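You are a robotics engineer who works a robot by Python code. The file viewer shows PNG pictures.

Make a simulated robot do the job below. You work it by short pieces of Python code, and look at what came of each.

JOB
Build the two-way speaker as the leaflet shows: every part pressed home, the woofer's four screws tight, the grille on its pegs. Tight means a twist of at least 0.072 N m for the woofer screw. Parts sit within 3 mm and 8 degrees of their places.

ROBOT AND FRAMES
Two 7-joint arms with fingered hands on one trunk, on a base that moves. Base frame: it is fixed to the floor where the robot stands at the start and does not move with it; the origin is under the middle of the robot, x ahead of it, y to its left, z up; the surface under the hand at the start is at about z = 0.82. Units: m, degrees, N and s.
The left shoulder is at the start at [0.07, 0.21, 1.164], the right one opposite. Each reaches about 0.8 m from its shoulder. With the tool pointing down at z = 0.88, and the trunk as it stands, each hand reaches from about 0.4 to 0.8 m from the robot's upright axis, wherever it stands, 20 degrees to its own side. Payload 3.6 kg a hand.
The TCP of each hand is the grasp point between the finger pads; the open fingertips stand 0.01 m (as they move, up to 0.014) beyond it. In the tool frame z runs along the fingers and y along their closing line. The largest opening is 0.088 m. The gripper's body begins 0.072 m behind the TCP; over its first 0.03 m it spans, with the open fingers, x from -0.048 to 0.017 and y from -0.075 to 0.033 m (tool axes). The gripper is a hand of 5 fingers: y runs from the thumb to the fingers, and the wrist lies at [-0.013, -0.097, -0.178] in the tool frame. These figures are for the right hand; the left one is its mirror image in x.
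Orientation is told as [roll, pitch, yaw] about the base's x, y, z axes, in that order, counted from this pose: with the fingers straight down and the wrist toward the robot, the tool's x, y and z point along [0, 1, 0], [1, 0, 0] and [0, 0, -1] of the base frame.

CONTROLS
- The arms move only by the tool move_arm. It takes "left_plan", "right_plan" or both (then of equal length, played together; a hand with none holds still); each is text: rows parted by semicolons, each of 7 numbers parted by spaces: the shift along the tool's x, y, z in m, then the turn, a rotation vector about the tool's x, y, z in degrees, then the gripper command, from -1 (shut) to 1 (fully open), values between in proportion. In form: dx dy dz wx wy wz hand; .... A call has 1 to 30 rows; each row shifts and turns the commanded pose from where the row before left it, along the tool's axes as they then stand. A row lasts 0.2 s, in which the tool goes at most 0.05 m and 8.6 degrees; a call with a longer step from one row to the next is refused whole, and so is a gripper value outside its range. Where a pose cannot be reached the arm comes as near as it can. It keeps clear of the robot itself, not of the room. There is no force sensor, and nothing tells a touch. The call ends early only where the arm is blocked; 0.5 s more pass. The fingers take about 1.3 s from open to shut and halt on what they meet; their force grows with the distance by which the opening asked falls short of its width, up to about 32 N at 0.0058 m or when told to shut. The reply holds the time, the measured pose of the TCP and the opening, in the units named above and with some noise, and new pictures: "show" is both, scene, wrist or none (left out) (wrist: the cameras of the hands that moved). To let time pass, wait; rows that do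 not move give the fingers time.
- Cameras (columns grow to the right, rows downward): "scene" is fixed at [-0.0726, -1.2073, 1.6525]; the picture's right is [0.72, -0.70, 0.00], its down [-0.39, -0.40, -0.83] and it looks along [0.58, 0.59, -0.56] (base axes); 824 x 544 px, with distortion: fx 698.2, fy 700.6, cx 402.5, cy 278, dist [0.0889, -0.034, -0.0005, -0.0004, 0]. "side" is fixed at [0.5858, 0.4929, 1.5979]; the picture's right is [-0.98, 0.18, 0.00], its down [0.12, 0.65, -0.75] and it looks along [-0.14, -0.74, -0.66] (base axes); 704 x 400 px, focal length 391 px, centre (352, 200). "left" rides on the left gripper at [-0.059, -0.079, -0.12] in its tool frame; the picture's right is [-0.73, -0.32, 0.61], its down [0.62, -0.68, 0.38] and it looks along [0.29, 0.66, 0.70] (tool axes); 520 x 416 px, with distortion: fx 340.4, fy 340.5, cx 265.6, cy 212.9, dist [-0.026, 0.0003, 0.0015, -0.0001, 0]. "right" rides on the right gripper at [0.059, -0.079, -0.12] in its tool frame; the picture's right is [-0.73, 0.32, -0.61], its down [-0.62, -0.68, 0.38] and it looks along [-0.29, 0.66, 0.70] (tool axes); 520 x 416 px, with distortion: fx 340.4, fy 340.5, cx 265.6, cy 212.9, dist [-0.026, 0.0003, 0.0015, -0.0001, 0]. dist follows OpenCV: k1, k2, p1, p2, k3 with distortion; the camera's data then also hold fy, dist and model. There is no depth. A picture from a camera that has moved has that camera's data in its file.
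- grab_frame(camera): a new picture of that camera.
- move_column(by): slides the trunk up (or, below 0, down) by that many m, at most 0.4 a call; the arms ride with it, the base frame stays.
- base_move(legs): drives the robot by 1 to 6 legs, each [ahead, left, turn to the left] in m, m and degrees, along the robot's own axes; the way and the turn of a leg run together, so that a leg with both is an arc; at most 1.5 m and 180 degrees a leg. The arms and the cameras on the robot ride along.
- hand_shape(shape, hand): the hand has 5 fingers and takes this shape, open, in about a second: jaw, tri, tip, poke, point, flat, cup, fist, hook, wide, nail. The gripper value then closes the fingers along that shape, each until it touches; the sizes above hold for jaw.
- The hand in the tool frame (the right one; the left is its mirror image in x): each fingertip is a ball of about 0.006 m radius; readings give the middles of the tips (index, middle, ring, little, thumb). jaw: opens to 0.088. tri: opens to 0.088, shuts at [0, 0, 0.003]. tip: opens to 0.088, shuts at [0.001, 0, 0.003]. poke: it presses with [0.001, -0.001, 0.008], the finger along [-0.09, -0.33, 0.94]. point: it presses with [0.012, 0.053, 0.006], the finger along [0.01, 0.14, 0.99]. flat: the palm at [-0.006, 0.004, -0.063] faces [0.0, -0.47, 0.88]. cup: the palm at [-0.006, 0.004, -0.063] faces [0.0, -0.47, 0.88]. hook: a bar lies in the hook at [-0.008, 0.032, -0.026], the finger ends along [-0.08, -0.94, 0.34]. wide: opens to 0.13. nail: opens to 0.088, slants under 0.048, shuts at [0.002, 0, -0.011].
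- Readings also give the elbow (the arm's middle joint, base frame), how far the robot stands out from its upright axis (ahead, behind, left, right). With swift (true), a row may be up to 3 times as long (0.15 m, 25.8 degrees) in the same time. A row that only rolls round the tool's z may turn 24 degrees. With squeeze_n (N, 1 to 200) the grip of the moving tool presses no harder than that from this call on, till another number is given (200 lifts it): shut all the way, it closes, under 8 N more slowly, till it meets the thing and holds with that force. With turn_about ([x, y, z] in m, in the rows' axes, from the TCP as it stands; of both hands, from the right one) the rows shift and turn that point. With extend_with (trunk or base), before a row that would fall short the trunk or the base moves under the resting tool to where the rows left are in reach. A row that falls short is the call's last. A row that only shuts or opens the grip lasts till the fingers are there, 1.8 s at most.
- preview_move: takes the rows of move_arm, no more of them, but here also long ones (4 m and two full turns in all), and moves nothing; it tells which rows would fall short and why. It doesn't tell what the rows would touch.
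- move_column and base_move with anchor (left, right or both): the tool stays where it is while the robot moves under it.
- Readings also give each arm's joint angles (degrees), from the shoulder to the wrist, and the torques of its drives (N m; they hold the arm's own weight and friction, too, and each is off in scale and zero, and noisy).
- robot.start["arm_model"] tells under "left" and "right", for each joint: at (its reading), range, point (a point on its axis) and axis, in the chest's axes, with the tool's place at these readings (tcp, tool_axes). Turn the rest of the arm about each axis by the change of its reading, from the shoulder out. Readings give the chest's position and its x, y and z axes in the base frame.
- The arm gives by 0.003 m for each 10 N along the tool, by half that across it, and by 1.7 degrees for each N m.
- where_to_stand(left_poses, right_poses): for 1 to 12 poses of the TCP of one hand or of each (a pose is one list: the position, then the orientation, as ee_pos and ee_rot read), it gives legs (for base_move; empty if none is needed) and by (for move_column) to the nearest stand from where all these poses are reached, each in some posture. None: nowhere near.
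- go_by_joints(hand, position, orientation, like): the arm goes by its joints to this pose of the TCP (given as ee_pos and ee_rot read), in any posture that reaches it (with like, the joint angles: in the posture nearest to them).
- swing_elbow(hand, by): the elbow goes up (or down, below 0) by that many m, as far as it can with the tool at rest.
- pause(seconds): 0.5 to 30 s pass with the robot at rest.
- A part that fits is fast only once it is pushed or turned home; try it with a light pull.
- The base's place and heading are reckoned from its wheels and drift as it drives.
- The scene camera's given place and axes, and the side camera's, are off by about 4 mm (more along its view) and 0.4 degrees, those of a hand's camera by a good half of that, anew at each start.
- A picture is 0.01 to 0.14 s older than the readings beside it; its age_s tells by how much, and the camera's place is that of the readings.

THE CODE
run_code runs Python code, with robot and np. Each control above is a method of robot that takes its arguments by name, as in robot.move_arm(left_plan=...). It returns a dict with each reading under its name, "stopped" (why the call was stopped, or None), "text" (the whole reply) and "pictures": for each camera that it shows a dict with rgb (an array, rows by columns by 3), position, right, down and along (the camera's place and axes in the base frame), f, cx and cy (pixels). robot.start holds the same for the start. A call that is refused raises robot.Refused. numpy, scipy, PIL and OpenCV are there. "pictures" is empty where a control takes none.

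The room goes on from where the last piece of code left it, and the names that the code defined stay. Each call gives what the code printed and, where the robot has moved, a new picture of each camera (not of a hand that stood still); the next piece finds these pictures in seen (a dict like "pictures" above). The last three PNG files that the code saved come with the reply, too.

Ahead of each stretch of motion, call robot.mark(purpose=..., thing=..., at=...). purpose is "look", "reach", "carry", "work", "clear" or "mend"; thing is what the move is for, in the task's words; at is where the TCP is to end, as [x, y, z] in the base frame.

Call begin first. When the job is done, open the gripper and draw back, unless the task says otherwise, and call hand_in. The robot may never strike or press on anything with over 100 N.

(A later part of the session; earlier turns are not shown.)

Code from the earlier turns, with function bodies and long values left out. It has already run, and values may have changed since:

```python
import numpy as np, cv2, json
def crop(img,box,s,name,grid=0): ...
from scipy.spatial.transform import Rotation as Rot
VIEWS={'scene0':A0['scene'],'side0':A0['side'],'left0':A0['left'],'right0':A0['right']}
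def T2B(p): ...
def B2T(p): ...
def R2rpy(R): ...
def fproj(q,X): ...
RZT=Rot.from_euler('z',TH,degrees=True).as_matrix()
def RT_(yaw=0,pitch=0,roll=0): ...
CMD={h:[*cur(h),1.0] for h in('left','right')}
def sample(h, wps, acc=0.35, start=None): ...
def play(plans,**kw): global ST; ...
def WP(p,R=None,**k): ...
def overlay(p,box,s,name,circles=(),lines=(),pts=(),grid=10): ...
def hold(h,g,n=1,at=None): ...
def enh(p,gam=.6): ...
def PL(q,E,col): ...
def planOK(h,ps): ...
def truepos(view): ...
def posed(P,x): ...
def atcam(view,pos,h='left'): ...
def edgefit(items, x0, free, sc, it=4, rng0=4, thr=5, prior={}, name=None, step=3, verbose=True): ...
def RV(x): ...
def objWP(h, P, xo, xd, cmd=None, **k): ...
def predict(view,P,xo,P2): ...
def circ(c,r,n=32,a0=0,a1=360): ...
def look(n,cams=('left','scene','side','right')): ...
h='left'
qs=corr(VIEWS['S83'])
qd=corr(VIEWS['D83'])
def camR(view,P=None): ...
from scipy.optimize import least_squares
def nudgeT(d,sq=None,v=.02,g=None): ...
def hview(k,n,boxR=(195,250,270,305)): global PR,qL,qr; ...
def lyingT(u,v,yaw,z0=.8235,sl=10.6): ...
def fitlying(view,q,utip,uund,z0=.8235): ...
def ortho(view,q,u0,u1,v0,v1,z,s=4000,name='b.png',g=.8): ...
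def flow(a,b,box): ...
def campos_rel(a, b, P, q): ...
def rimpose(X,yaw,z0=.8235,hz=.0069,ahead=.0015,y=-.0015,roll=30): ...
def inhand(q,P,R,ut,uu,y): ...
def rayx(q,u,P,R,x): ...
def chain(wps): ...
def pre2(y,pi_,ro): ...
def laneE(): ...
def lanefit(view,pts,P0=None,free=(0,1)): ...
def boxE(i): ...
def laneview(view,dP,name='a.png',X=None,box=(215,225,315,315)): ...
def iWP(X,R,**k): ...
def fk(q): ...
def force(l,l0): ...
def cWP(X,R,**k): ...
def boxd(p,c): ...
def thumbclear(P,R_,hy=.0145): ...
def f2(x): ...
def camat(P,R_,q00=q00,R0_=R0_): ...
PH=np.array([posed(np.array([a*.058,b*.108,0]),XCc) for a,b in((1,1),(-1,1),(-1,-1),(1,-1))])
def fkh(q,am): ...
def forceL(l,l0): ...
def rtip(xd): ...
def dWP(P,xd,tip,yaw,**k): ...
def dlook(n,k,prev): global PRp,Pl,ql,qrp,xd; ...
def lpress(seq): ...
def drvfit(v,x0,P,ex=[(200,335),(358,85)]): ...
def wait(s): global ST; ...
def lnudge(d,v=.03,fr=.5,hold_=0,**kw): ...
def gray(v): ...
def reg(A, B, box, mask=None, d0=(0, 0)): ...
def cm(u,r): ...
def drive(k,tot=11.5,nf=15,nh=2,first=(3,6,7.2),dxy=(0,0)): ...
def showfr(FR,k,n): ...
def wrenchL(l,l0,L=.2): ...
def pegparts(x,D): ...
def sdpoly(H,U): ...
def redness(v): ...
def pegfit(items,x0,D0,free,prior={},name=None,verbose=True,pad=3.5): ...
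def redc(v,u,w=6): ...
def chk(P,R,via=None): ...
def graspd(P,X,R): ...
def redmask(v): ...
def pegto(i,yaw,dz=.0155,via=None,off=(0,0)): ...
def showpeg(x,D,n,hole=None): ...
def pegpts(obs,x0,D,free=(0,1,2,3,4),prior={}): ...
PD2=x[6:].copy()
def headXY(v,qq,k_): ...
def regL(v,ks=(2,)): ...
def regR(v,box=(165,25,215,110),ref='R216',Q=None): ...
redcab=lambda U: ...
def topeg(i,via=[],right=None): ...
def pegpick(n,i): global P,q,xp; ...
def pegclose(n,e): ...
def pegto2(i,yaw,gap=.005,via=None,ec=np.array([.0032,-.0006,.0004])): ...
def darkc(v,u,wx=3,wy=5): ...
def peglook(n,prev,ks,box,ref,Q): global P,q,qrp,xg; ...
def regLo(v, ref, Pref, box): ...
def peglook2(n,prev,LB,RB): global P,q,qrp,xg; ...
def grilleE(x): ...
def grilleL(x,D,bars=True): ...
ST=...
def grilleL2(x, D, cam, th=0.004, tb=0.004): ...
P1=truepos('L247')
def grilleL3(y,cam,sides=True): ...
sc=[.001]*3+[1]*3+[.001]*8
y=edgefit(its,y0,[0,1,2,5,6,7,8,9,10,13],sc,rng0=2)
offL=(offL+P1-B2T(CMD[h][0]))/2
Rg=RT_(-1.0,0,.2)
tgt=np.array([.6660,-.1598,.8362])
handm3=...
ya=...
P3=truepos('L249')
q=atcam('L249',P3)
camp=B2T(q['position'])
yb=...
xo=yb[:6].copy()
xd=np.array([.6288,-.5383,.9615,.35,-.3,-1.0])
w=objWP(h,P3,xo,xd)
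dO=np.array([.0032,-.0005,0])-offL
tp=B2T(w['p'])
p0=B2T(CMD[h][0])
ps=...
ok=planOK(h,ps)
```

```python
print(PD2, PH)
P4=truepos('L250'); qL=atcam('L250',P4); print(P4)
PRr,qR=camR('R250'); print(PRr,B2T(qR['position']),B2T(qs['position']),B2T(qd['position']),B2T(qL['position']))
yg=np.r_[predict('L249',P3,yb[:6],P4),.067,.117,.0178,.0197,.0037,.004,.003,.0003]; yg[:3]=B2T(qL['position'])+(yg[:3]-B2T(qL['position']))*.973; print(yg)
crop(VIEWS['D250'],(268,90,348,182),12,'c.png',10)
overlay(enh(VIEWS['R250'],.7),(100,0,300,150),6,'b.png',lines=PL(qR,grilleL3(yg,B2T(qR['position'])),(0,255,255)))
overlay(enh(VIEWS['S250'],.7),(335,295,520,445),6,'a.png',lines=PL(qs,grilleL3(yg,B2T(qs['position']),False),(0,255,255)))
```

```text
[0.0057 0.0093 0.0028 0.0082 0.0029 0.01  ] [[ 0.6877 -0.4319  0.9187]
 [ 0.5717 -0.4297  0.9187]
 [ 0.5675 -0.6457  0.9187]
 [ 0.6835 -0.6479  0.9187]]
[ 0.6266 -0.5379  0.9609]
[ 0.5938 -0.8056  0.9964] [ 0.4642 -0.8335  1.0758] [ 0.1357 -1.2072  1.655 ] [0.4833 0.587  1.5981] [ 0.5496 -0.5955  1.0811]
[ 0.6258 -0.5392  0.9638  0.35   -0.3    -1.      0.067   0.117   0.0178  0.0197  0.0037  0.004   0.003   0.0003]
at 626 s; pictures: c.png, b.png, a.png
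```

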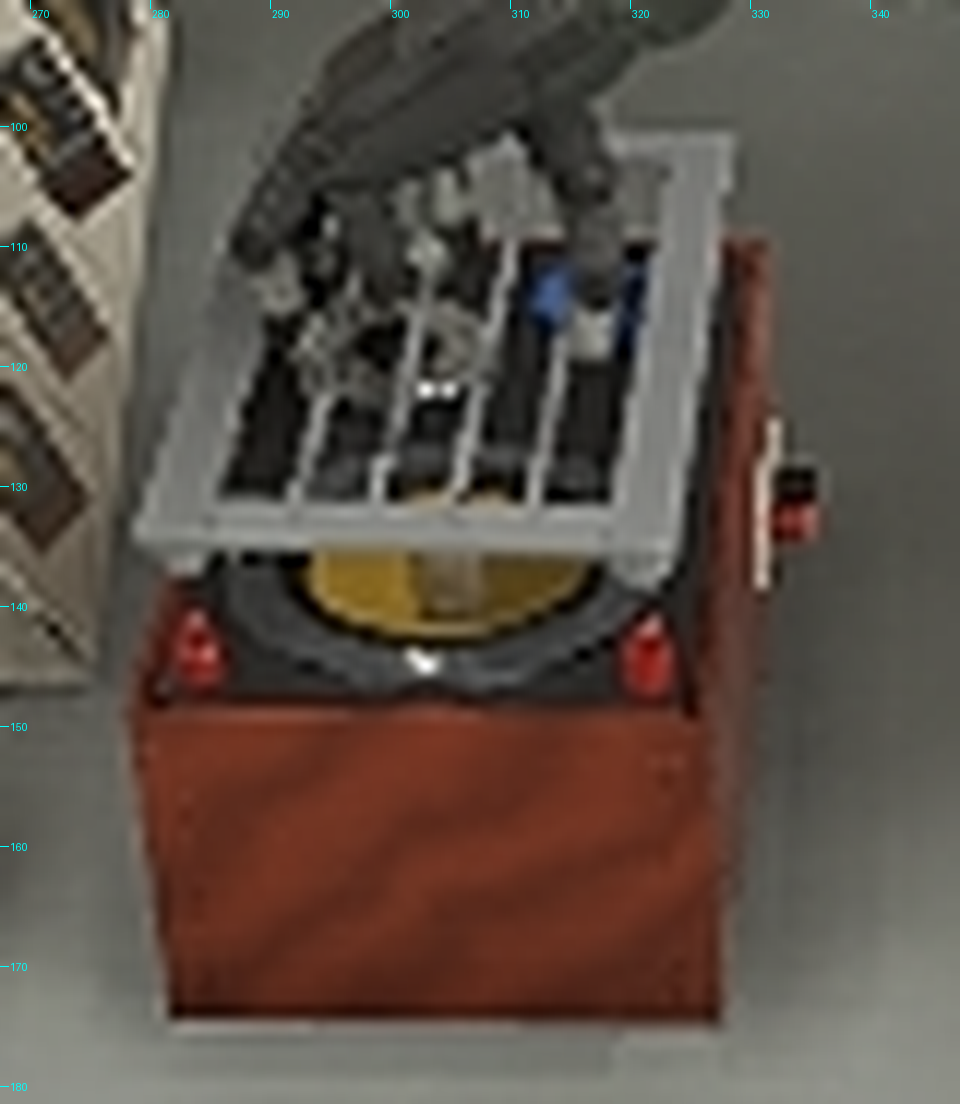

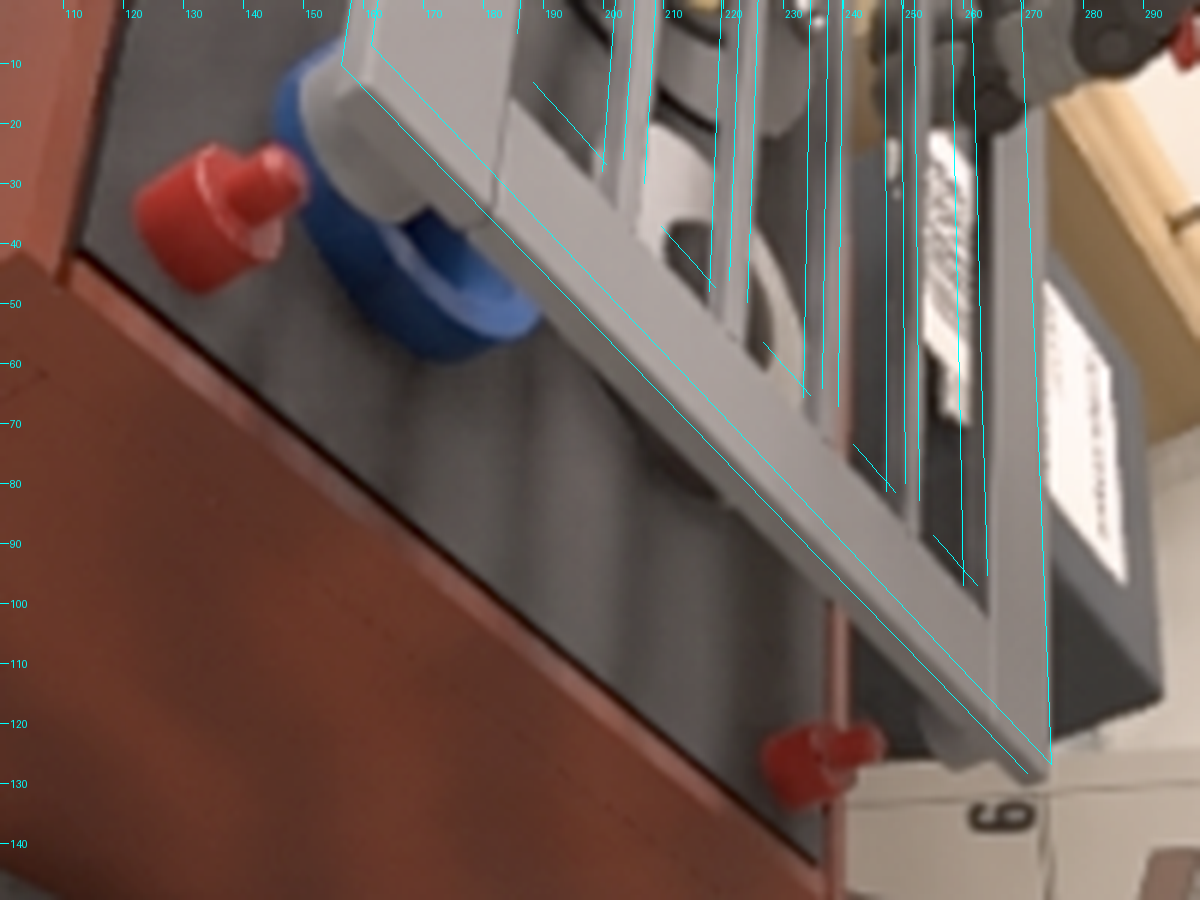

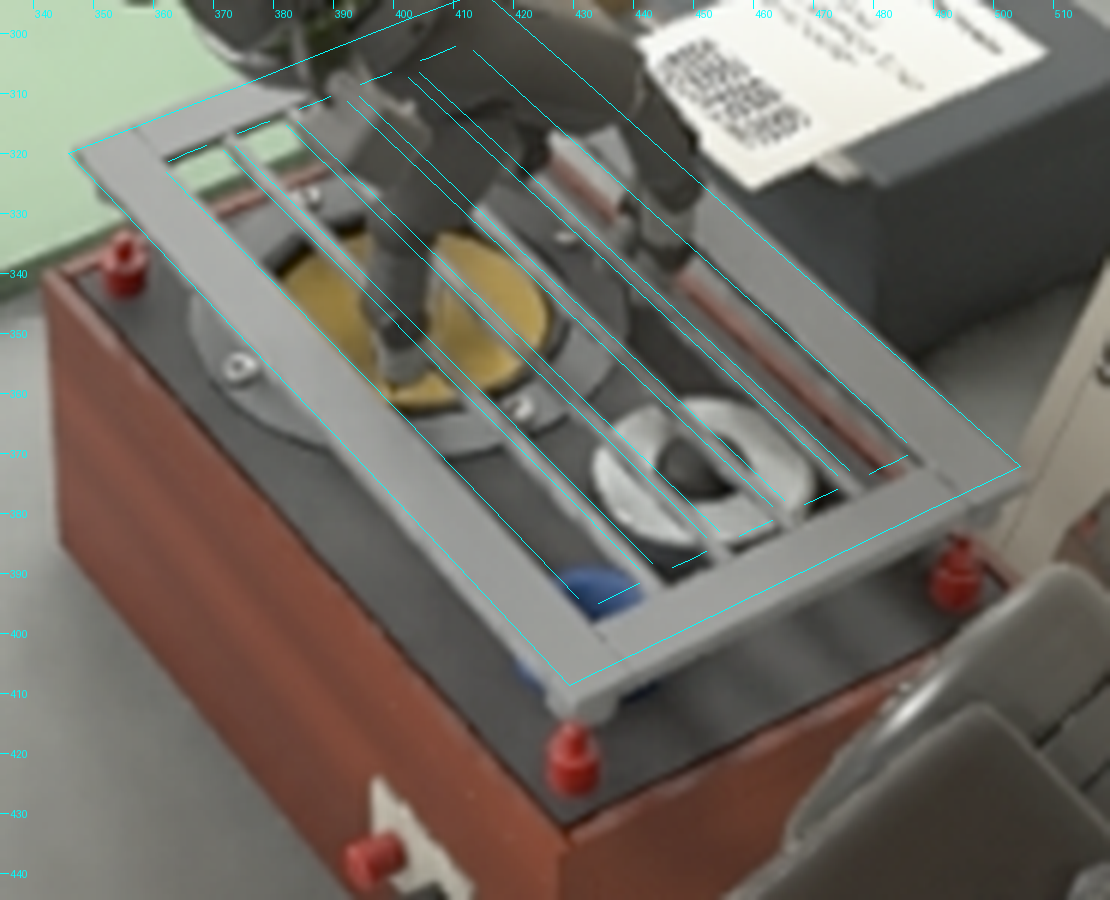

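```python
handL=[[(0,190),(140,138),(185,148),(250,178),(276,215),(255,248),(238,248),(240,275),(260,320),(305,332),(330,358),(330,378),(280,394),(205,370),(135,327),(70,416),(0,416)]]
cL=B2T(qL['position'])
sc=[.001]*3+[1]*3+[.001]*8
yL=edgefit([dict(view='L250',cam=qL,lines=lambda y:grilleL3(y,cL,False),mask=handL)],yg+np.r_[0,0,-.001,1,0,0,np.zeros(8)],[0,1,2,3,4,5],sc,rng0=4,it=5,name='a.png')
crop(enh(VIEWS['L250'],.6),(385,55,450,120),16,'b.png',5)
crop(enh(VIEWS['R250'],.7),(115,0,195,60),15,'c.png',5)
```

```text
edgefit [ 625.85 -538.33  964.61    2.36   -0.88   -1.48] n 644 med 0.17 sd [0.15 0.33 0.26 0.26 0.18 0.15]
at 626 s; pictures: a.png, b.png, c.png
```

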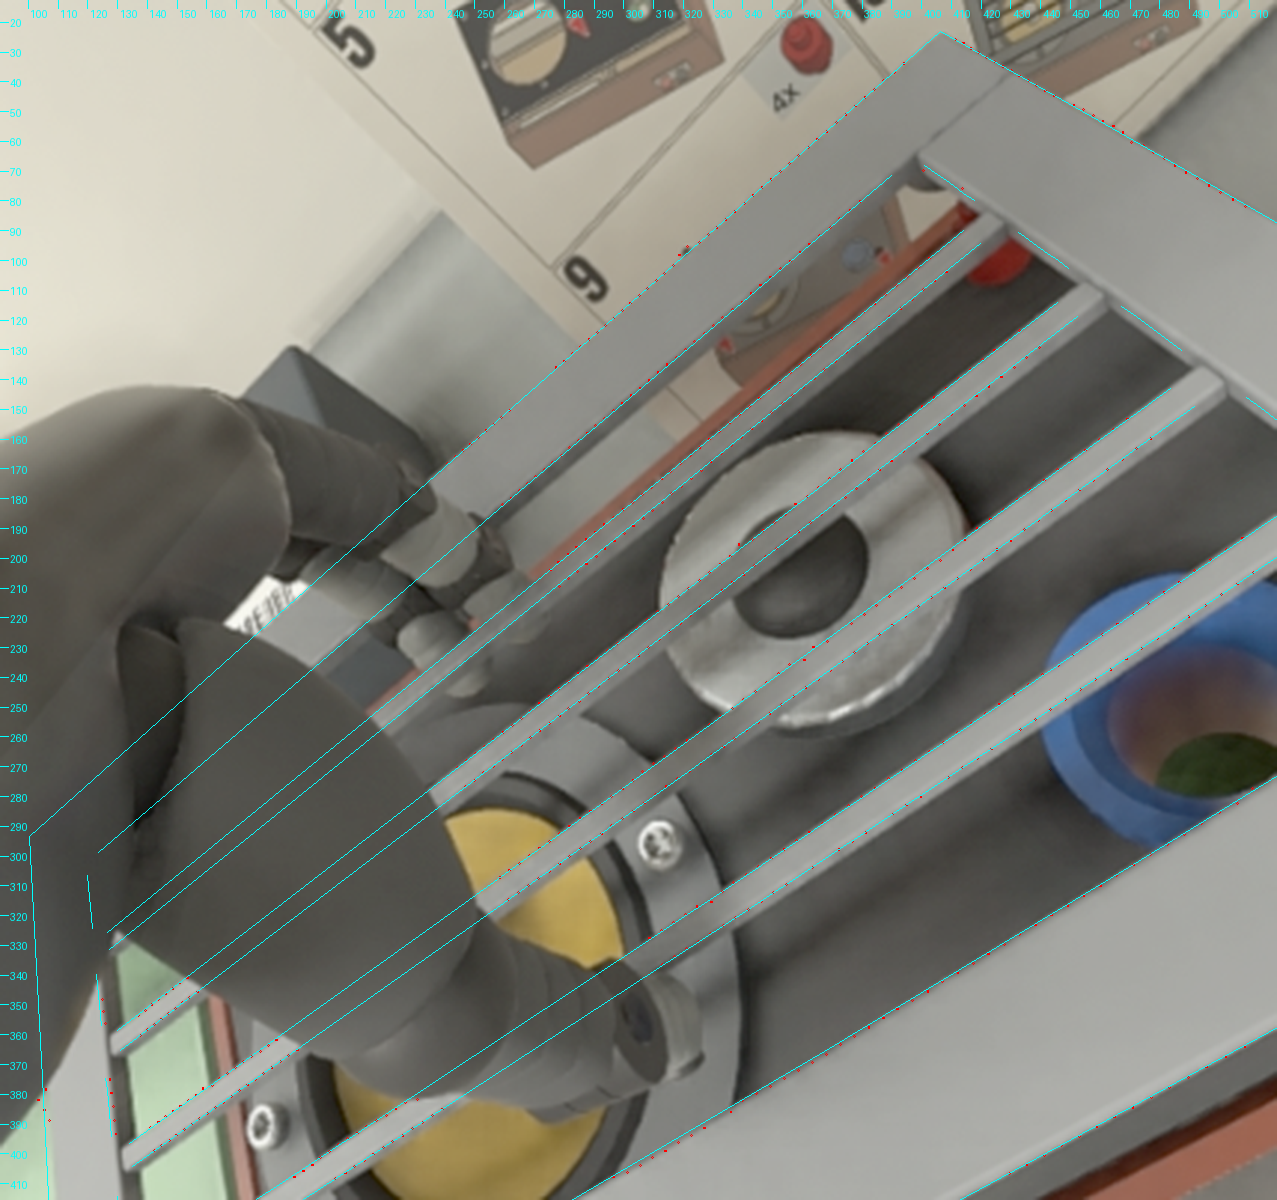

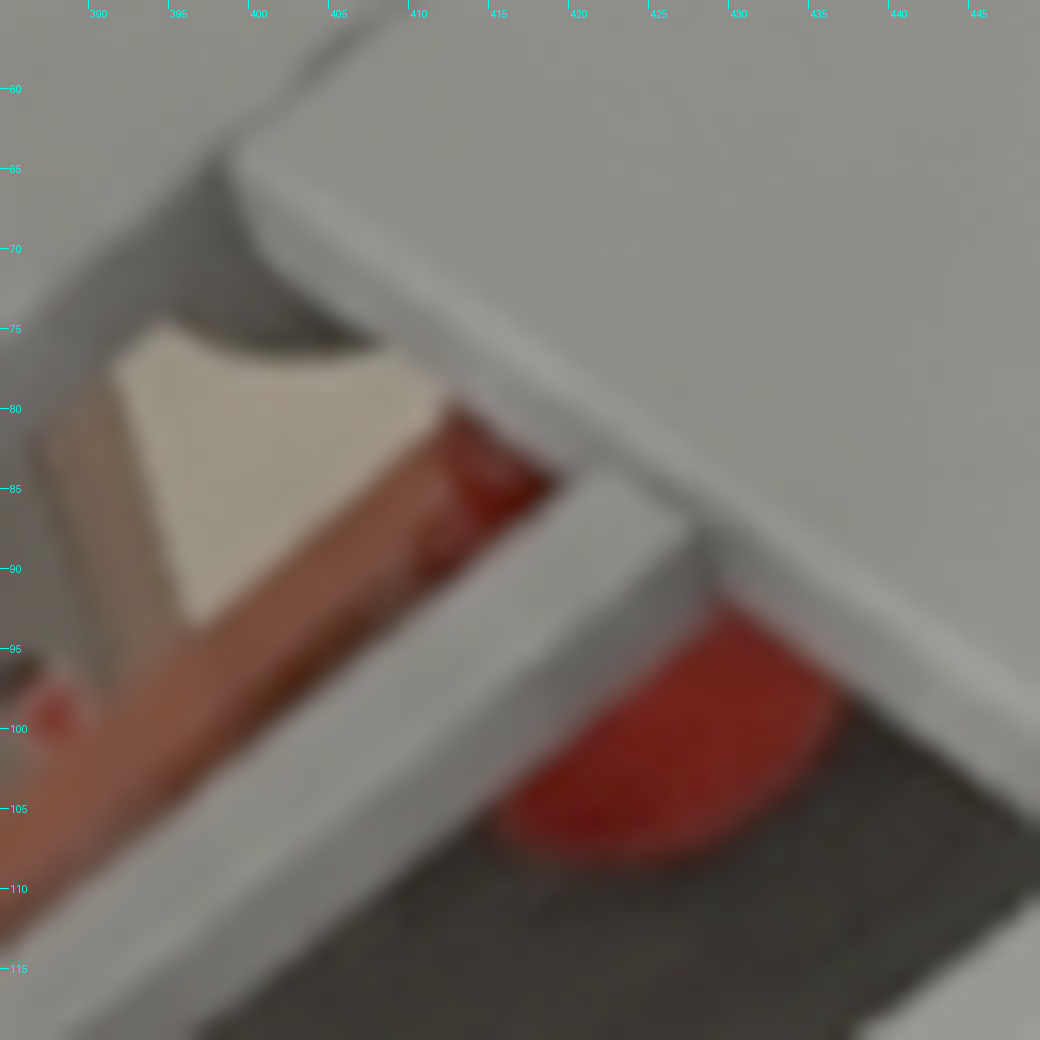

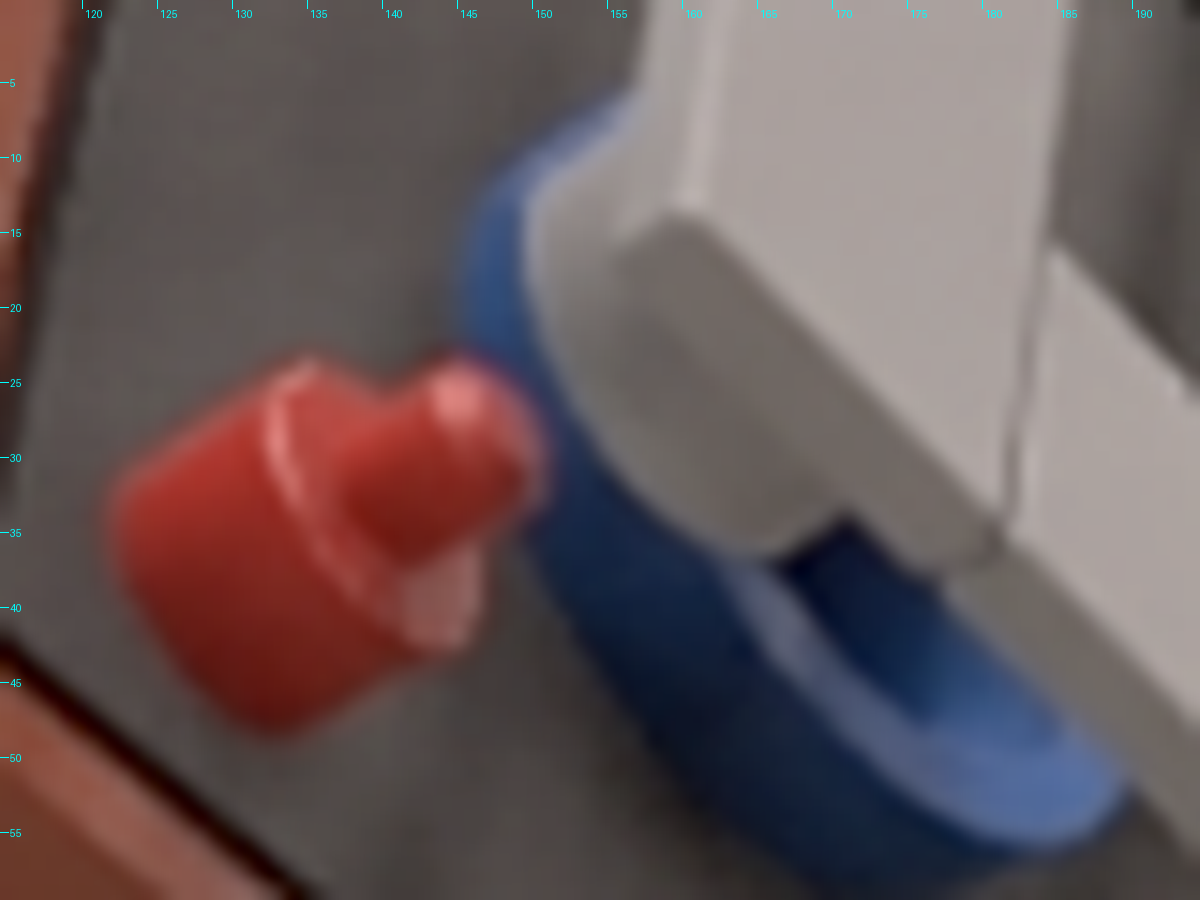

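```python
NM=['gx','gy','gz','rx','ry','rz','a','b','fw','bp','bw','th','tb','db','rs','hs','px','py','cx','cy','cz','cyaw','rb','hb','rt','ht']
IX={k_:i for i,k_ in enumerate(NM)}; NB=len(NM)
SCB=np.array([.001]*3+[1]*3+[.001]*12+[.001]*3+[1]+[.001]*4+([.001]*3+[1]*3)*4)
SG=[(1,1),(-1,1),(-1,-1),(1,-1)]
def camfix(X,x,k,c):
    d=x[NB+6*k:NB+6*k+6]; return (X-c)@Rot.from_rotvec(d[3:],degrees=True).as_matrix().T+c+d[:3]
def camunfix(X,x,k,c):
    d=x[NB+6*k:NB+6*k+6]; return (X-c-d[:3])@Rot.from_rotvec(d[3:],degrees=True).as_matrix()+c
def cylsil(p,r,z0,z1,cl,top=False,bottom=True):
    a=np.degrees(np.arctan2(cl[1]-p[1],cl[0]-p[0])); L=[]
    for s in(-90,90):
        e=np.array(p)+r*np.array([np.cos(np.radians(a+s)),np.sin(np.radians(a+s))]); L.append([[*e,z0],[*e,z1]])
    if bottom: L+=[list(map(list,s)) for s in circ([p[0],p[1],z0],r,8,a-80,a+80)]
    return L
def cabpose(x): return np.r_[x[18:21],0,0,x[21]]
def sceneL(x,k,c,pegs,grille=True):
    a,b,fw,bp,bw,th,tb,db,rs,hs,px,py=x[6:18]; A,B=a-fw,b-fw; L=[]; cl=RV(XB0).T@(c-XB0[:3])
    def face(p0,p1,n,t,z0=0):
        z=z0-t if np.dot(cl[:2]-np.array(p0),n)>0 else z0
        L.append([[*p0,z],[*p1,z]])
    for s in(-1,1):
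        face((s*a,-b),(s*a,b),(s,0),th); face((-a,s*b),(a,s*b),(0,s),th); face((s*A,-B+.004),(s*A,B-.004),(-s,0),th)
    xs=[-A]+[(j-1.5)*bp+s*bw/2 for j in range(4) for s in(-1,1)]+[A]
    for j in range(5):
        for sg in(-1,1): face((xs[2*j]+.003,sg*B),(xs[2*j+1]-.003,sg*B),(0,-sg),th)
    for j,xx in enumerate(xs[1:-1]): face((xx,-B+.004),(xx,B-.004),(-1 if j%2==0 else 1,0),tb,-db)
    for sx,sy in SG: L+=cylsil((sx*px,sy*py),rs,-hs,-th-.001,cl)
    G=posed(np.array(L,float),x[:6]); M=[]
    cc=RV(cabpose(XB0)).T@(c-XB0[18:21]); rb,hb,rt,ht=x[22:26]
    for j in pegs:
        p=(SG[j][0]*px,SG[j][1]*py); M+=cylsil(p,rb,0,hb-.001,cc)
        if k<2: M+=cylsil(p,rt,hb+.004,hb+ht-.002,cc,bottom=False)
    out=np.vstack(([G] if grille else [])+([posed(np.array(M,float),cabpose(x))] if M else []))
    return camfix(out,x,k,c)
def visG(k):
    def vis(x,X,c):
        Xl=(camunfix(X,x,k,c)-x[:3])@RV(x); cl=(c-x[:3])@RV(x); a,b,fw,bp,bw,th,tb,db,rs,hs,px,py=x[6:18]; e=.0004
        bx=[((s*(a-fw/2),0,-th/2),(fw/2,b,th/2)) for s in(-1,1)]+[((0,s*(b-fw/2),-th/2),(a,fw/2,th/2)) for s in(-1,1)]+[(((j-1.5)*bp,0,-db-tb/2),(bw/2,b-fw,tb/2)) for j in range(4)]+[((sx*px,sy*py,-(hs+th)/2),(rs*.68,rs*.68,(hs-th)/2)) for sx,sy in SG]
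        D=cl-Xl; ok=np.ones(len(X),bool); low=Xl[:,2]<-th-.0005
        for i,(m,s) in enumerate(bx):
            s=np.array(s)[None]+np.where(low&(i<8),.0008,-e)[:,None]; t0=(np.array(m)-s-Xl)/D; t1=(np.array(m)+s-Xl)/D
            lo=np.minimum(t0,t1).max(1); hi=np.maximum(t0,t1).min(1); ok&=~((hi>np.maximum(lo,0)))
        return ok
    return vis
def mkitems(n,cams,pegs,masks):
    it=[]
    for k,(v,qq) in enumerate(zip('LRSD',cams)):
        if qq is None: continue
        c=B2T(qq['position'])
        it.append(dict(view=v+str(n),cam=qq,k=k,lines=(lambda x,k=k,c=c:sceneL(x,k,c,pegs[k])),vis=visG(k),mask=masks[k],ds=[.002,.0015,.003,.005][k]))
    return it
def showB(I,x,box,s,name):
    E=I['lines'](x); t=np.linspace(0,1,40)[:,None]; X=np.vstack([e[0]*(1-t[::(1 if np.linalg.norm(e[1]-e[0])>.03 else 13)])+e[1]*t[::(1 if np.linalg.norm(e[1]-e[0])>.03 else 13)] for e in E])
    ok=I['vis'](x,X,B2T(I['cam']['position']))&((T2B(X)-I['cam']['position'])@I['cam']['along']>.03)
    overlay(enh(VIEWS[I['view']],.7),box,s,name,circles=[(u,1/s,(0,255,255)) for u in fproj(I['cam'],T2B(X[ok]))])
XB0=np.r_[yL[:6],.067,.117,.0178,.0197,.0037,.004,.003,.0005,.008,.012,.058,.108,.6282,-.5383,.9187,-1.3,.0057,.0093,.0028,.0082,np.zeros(24)]
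masksB=[handL,[[(243,0),(243,24),(272,24),(300,10),(300,0)]],[[(365,280),(366,303),(385,312),(395,325),(394,358),(407,360),(409,335),(424,324),(436,318),(438,340),(450,340),(452,315),(440,290),(410,280)]],[[(285,110),(290,117),(300,116),(312,110),(314,120),(320,120),(320,100),(320,90),(295,95)]]]
pegsB=[[3],[2,3],[1,2,3],[0,1]]
IT=mkitems(250,[qL,qR,qs,qd],pegsB,masksB)
showB(IT[1],XB0,(100,0,300,150),6,'a.png'); showB(IT[2],XB0,(335,295,520,445),6,'b.png'); showB(IT[3],XB0,(270,92,340,156),14,'c.png')
```

```text
at 626 s; pictures: a.png, b.png, c.png
```

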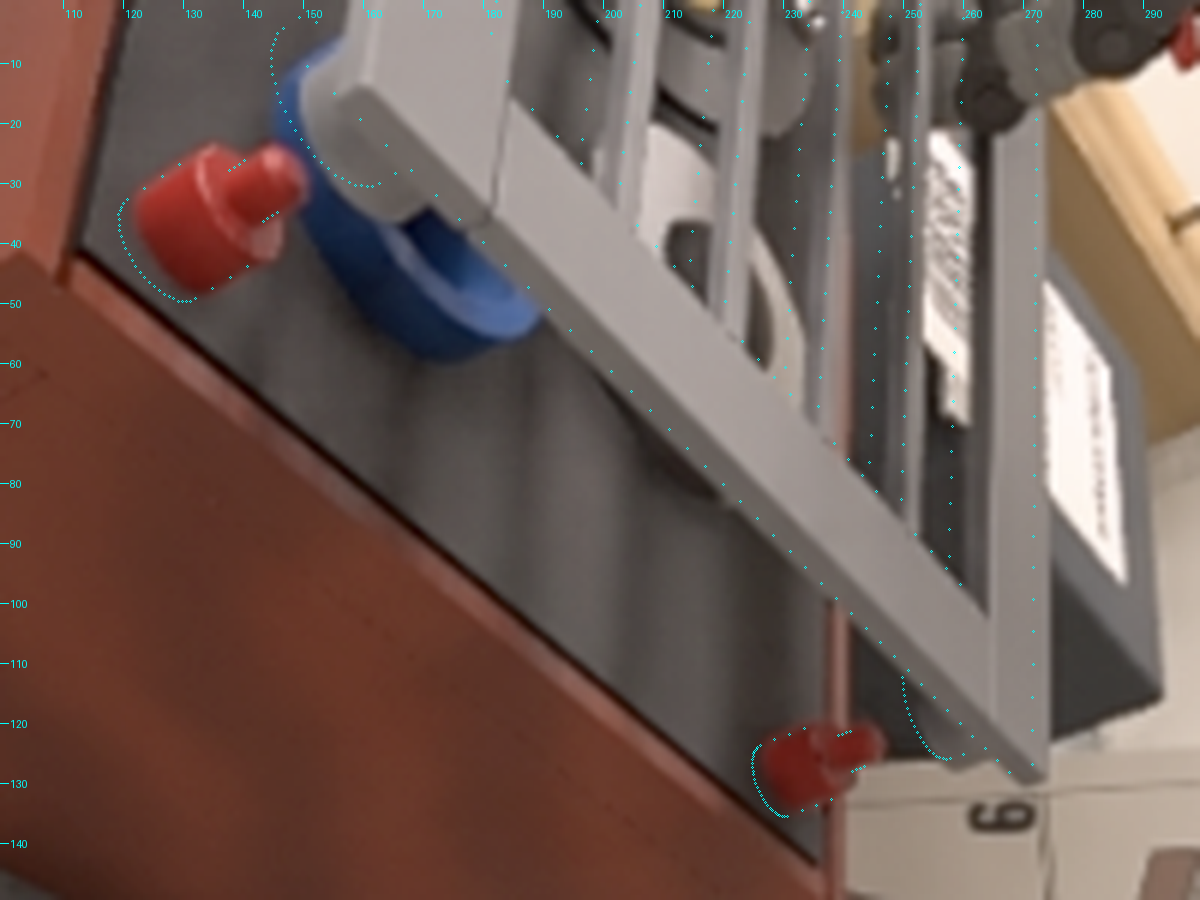

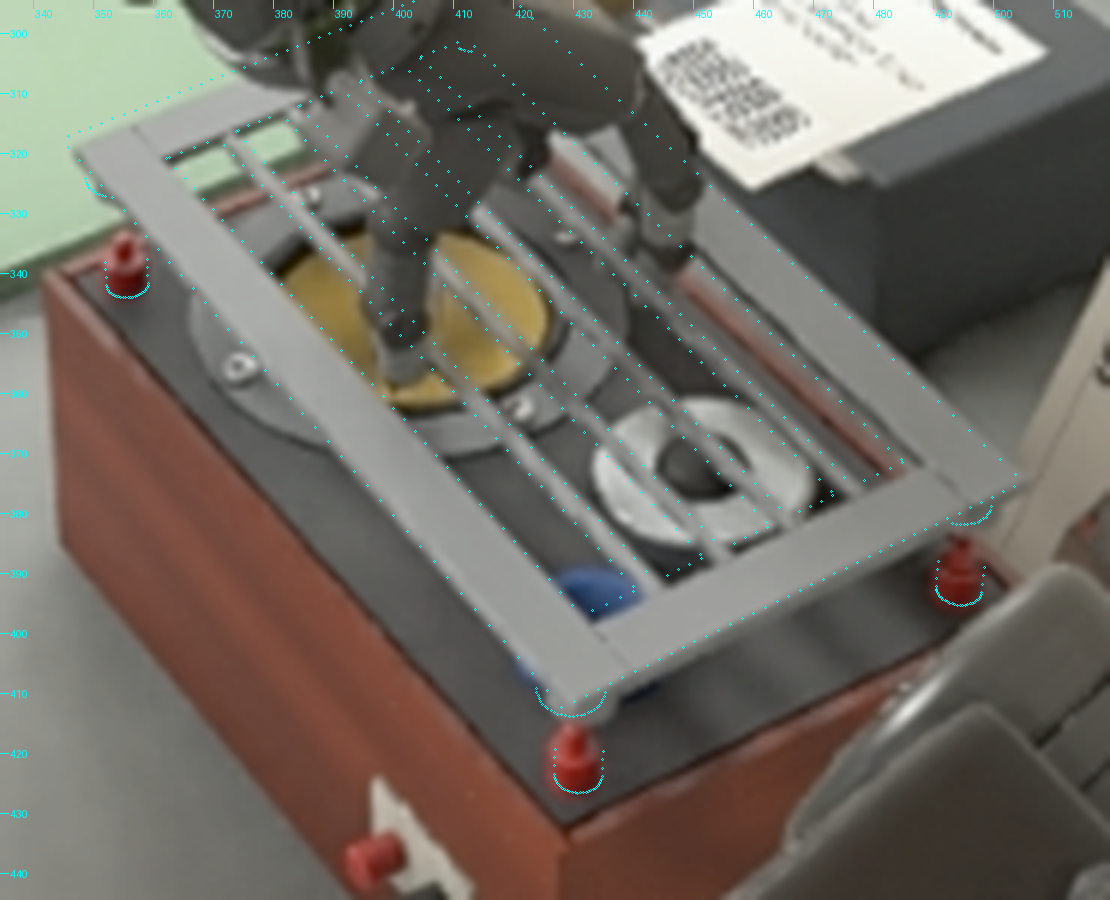

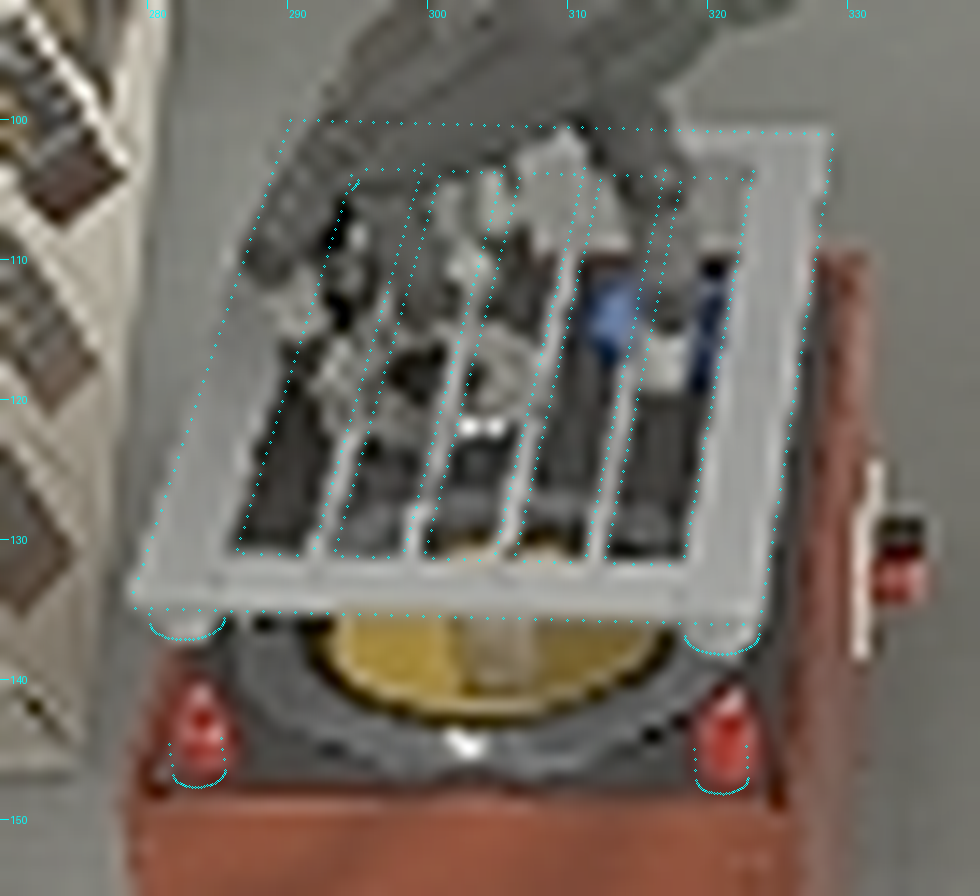

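```python
priorB={IX['cz']:(.9187,.0005),IX['px']:(.058,.0005),IX['py']:(.108,.0005),IX['rb']:(.0057,.0002),IX['rt']:(.0028,.0002),IX['db']:(.0005,.0004),IX['th']:(.004,.0007),IX['tb']:(.003,.0007),IX['hs']:(.012,.002),IX['rs']:(.008,.001)}
for k,(st_,sr_) in enumerate([(.001,.2),(.003,.3),(.004,.3),(.004,.3)]):
    for i in range(3): priorB[NB+6*k+i]=(0,st_); priorB[NB+6*k+3+i]=(0,sr_)
freeB=[i for i in range(NB+24) if i not in(IX['hb'],IX['ht'])]
def gp(x,sx,sy,ins,z): return posed(np.array([[sx*(x[6]-ins*x[8]),sy*(x[7]-ins*x[8]),z]]),x)[0]
def pp(x,j,z): return posed(np.array([[SG[j][0]*x[16],SG[j][1]*x[17],z]]),cabpose(x))[0]
obs=[(1,lambda x:gp(x,-1,-1,0,-x[11]),(155.3,17.2)),(1,lambda x:gp(x,1,-1,0,-x[11]),(271,130.5)),(1,lambda x:gp(x,-1,-1,1,0),(185,15.5)),(1,lambda x:gp(x,1,-1,1,0),(264,102.5)),
 (1,lambda x:pp(x,2,.0093),(140,33.5)),(1,lambda x:pp(x,3,.0093),(237.5,126)),
 (2,lambda x:gp(x,-1,1,0,0),(346.5,319)),(2,lambda x:gp(x,1,-1,0,0),(505.5,374)),(2,lambda x:gp(x,-1,-1,0,0),(430,410)),(2,lambda x:pp(x,2,.0093),(430,420.3)),(2,lambda x:pp(x,3,.0093),(493.8,389.8)),(2,lambda x:pp(x,1,.0093),(355,337.5)),
 (0,lambda x:gp(x,1,-1,0,0),(406.5,23)),(0,lambda x:gp(x,1,-1,1,0),(398.5,63.5)),(0,lambda x:posed(np.array([[-.5*x[9],x[7]-x[8],-.001]]),x)[0],(132.5,402)),(0,lambda x:posed(np.array([[-.5*x[9],-x[7]+x[8],-.001]]),x)[0],(498,139))]
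cams=[qL,qR,qs,qd]
def fB(yv):
    x=XB0.copy(); x[freeB]=yv
    r=[(fproj(cams[k],T2B(camfix(f(x)[None],x,k,B2T(cams[k]['position']))))[0]-u) for k,f,u in obs]
    return np.concatenate(r+[[(x[i]-m)/s_ for i,(m,s_) in priorB.items()],(x[:22]-XB0[:22])/SCB[:22]/np.r_[[3]*6,1.5,1.5,.5,.3,[.1]*8,2,2,2,.5]])
s=least_squares(fB,XB0[freeB],x_scale=SCB[freeB]); XB=XB0.copy(); XB[freeB]=s.x; print(fB(s.x)[:2*len(obs)].round(1))
def prB(x):
    print({k_:round(x[i]/SCB[i],2) for k_,i in IX.items()}); print((x[NB:]/SCB[NB:]).reshape(4,6).round(2))
    S_=np.array([posed(np.array([[sx*x[16],sy*x[17],-x[15]]]),x)[0]-pp(x,j,x[23]+x[25]) for j,(sx,sy) in enumerate(SG)]); print('socket mouth - stud top (mm)\n',(S_*1000).round(2))
prB(XB)
XB=edgefit(IT,XB,freeB,SCB,it=4,rng0=1.8,prior=priorB,verbose=False); prB(XB)
showB(IT[1],XB,(100,0,300,150),6,'a.png'); showB(IT[2],XB,(335,295,520,445),6,'b.png'); showB(IT[0],XB,(100,10,520,416),3,'c.png')
```

```text
[ 0.5 -0.1 -0.5  0.1 -0.3 -0.1  0.4 -0.4 -0.9  0.3  0.7  0.   0.4 -0.6 -0.4  0.2 -0.3  1.5 -0.  -0.7  0.2 -0.9  0.1  0.4  0.2 -0.5 -0.7  0.8  0.1 -0.   0.3
 -0.4]
{'gx': np.float64(627.44), 'gy': np.float64(-538.48), 'gz': np.float64(963.37), 'rx': np.float64(2.19), 'ry': np.float64(-1.5), 'rz': np.float64(-1.5), 'a': np.float64(66.84), 'b': np.float64(117.47), 'fw': np.float64(17.55), 'bp': np.float64(19.7), 'bw': np.float64(3.7), 'th': np.float64(4.0), 'tb': np.float64(3.0), 'db': np.float64(0.5), 'rs': np.float64(8.0), 'hs': np.float64(12.0), 'px': np.float64(57.99), 'py': np.float64(108.0), 'cx': np.float64(627.19), 'cy': np.float64(-537.57), 'cz': np.float64(918.69), 'cyaw': np.float64(-1.59), 'rb': np.float64(5.7), 'hb': np.float64(9.3), 'rt': np.float64(2.8), 'ht': np.float64(8.2)}
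[[-0.4   0.09 -0.29  0.06  0.05 -0.06]
 [ 2.69  0.86  0.58  0.07  0.02 -0.11]
 [ 0.4  -0.31  0.56 -0.06  0.04  0.02]
 [ 0.    0.    0.    0.    0.    0.  ]]
socket mouth - stud top (mm)
 [[ 0.33 -0.46 20.84]
 [ 0.37 -0.59 17.88]
 [ 0.82 -0.44  9.55]
 [ 0.79 -0.31 12.52]]
{'gx': np.float64(627.7), 'gy': np.float64(-540.5), 'gz': np.float64(961.56), 'rx': np.float64(1.97), 'ry': np.float64(-1.15), 'rz': np.float64(-1.33), 'a': np.float64(68.01), 'b': np.float64(117.79), 'fw': np.float64(17.69), 'bp': np.float64(20.03), 'bw': np.float64(3.68), 'th': np.float64(4.14), 'tb': np.float64(3.52), 'db': np.float64(0.33), 'rs': np.float64(7.93), 'hs': np.float64(12.59), 'px': np.float64(57.91), 'py': np.float64(108.01), 'cx': np.float64(626.76), 'cy': np.float64(-539.95), 'cz': np.float64(918.79), 'cyaw': np.float64(-1.48), 'rb': np.float64(5.76), 'hb': np.float64(9.3), 'rt': np.float64(2.88), 'ht': np.float64(8.2)}
[[-0.04  0.13  0.98  0.68  0.26  0.04]
 [ 4.61 -1.67  3.5   0.26  0.48  0.69]
 [-0.44  0.35 -0.9   0.15  0.04 -0.13]
 [-0.03 -0.93  0.64 -0.09 -0.04 -0.05]]
socket mouth - stud top (mm)
 [[ 0.87 -0.04 17.57]
 [ 0.89 -0.31 15.29]
 [ 1.53 -0.19  7.81]
 [ 1.52  0.07 10.09]]
at 626 s; pictures: a.png, b.png, c.png
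```

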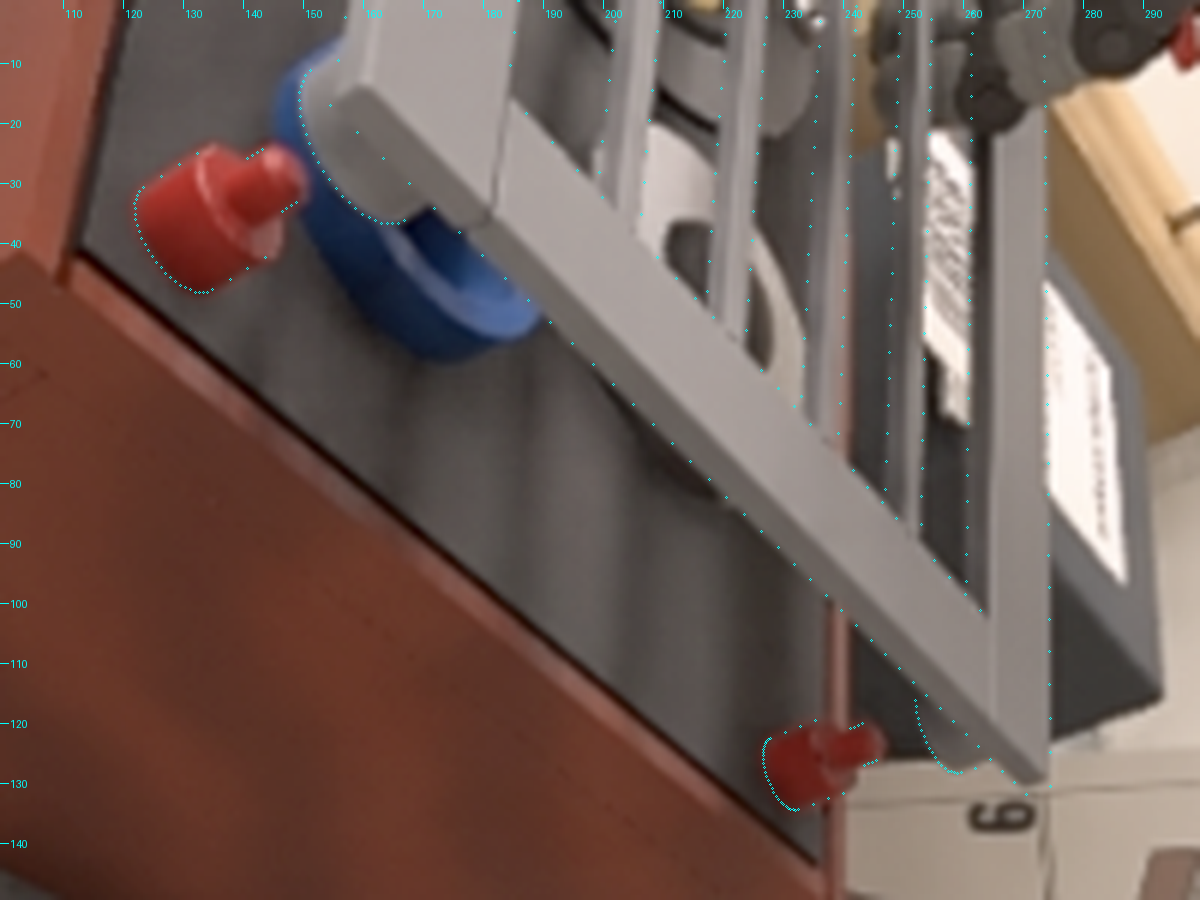

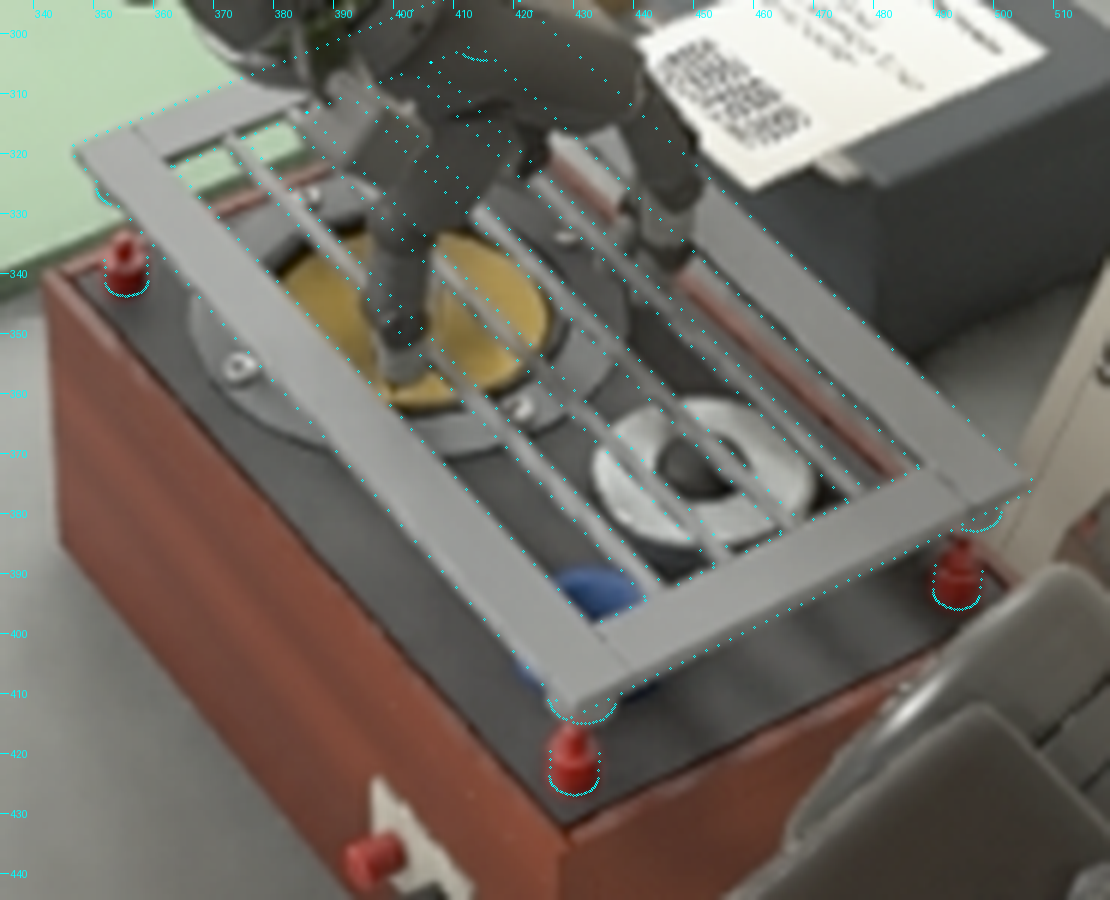

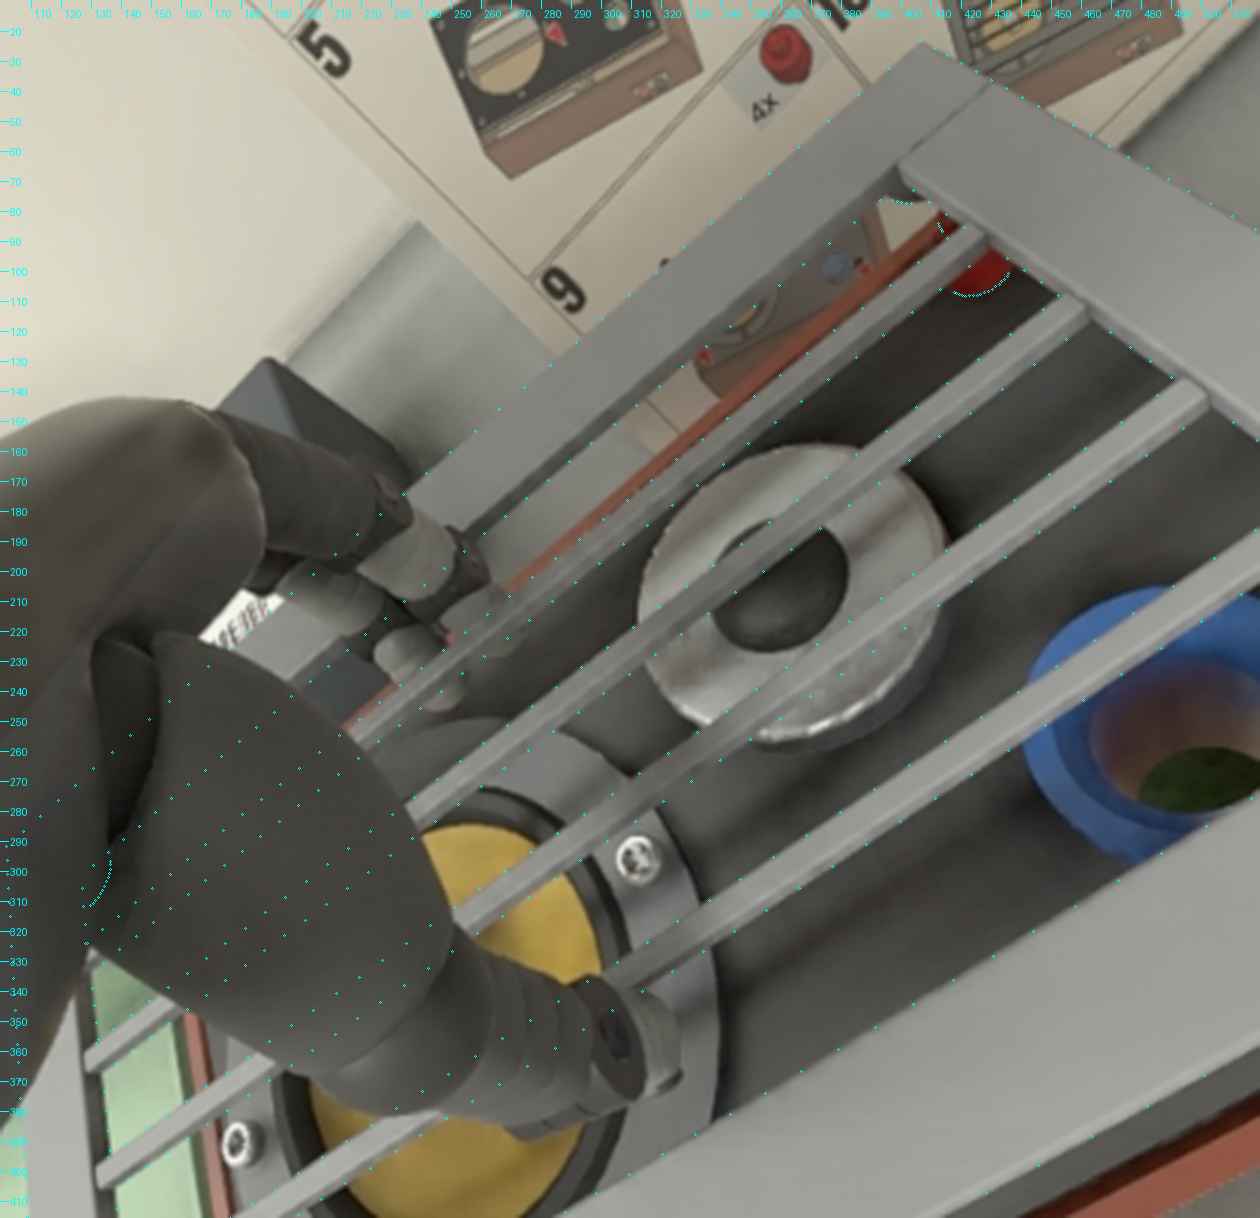

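```python
xd=np.r_[XB[18],XB[19],XB[20]+.0175+XB[15]+.0022,0,0,XB[21]]
w=objWP(h,P4,XB[:6],xd); print(B2T(w['p']-CMD[h][0])*1000,R2rpy(RZT.T@w['R']))
tp=B2T(w['p'])
ps=sample(h,[WP(tp+[0,0,.004],w['R'],v=.03,b=.002),WP(tp,w['R'],v=.02)])
if planOK(h,ps):
    play({h:ps})
    look(251)
    P5=truepos('L251'); qL=atcam('L251',P5); _,qR=camR('R251'); print(P5)
    XB1=XB.copy(); XB1[:6]=xd
    qRr=regR('R251',box=(60,40,135,150),ref='R250',Q=cams[1])
    IT=mkitems(251,[qL,qRr,qs,qd],pegsB,masksB)
    showB(IT[1],XB1,(100,0,300,150),6,'a.png'); showB(IT[2],XB1,(335,295,520,445),6,'b.png'); showB(IT[0],XB1,(100,10,520,416),3,'c.png')
```

```text
[ -0.9523   0.5294 -10.5459] [-1.8829  2.1888 -1.7934]
TEXT: ["left joints allow a turn about the tool's z of: [50.0, -50.0]"]
left t 626.5 T [ 0.6249 -0.5356  0.9509] rpy [-1.9  2.2 -2.1] err mm [ 1.5  1.2 -0.5] deg [-0.   0.  -0.3] w 0.0571 chest 1.2346 
   q [92.1, -0.6, -111.2, 86.0, 56.1, -67.3, 98.1] 
   tq [18.51, -0.34, 4.53, -0.47, -0.55, -0.11, 0.16] stopped None
L251 tool by cam pose [ 0.6245 -0.539   0.9504] minus cmd [ 1.  -2.1 -1. ] [ 0.17  0.12 -0.18]
R251 tool by cam pose [ 0.5938 -0.8051  0.9965] minus cmd [-1.2 -0.1  1.5] [-0.28 -0.06 -0.08]
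[ 0.6245 -0.5381  0.9508]
R shift [-0.03  0.03]
at 627 s; pictures: scene, left, side, a.png, b.png, c.png
```

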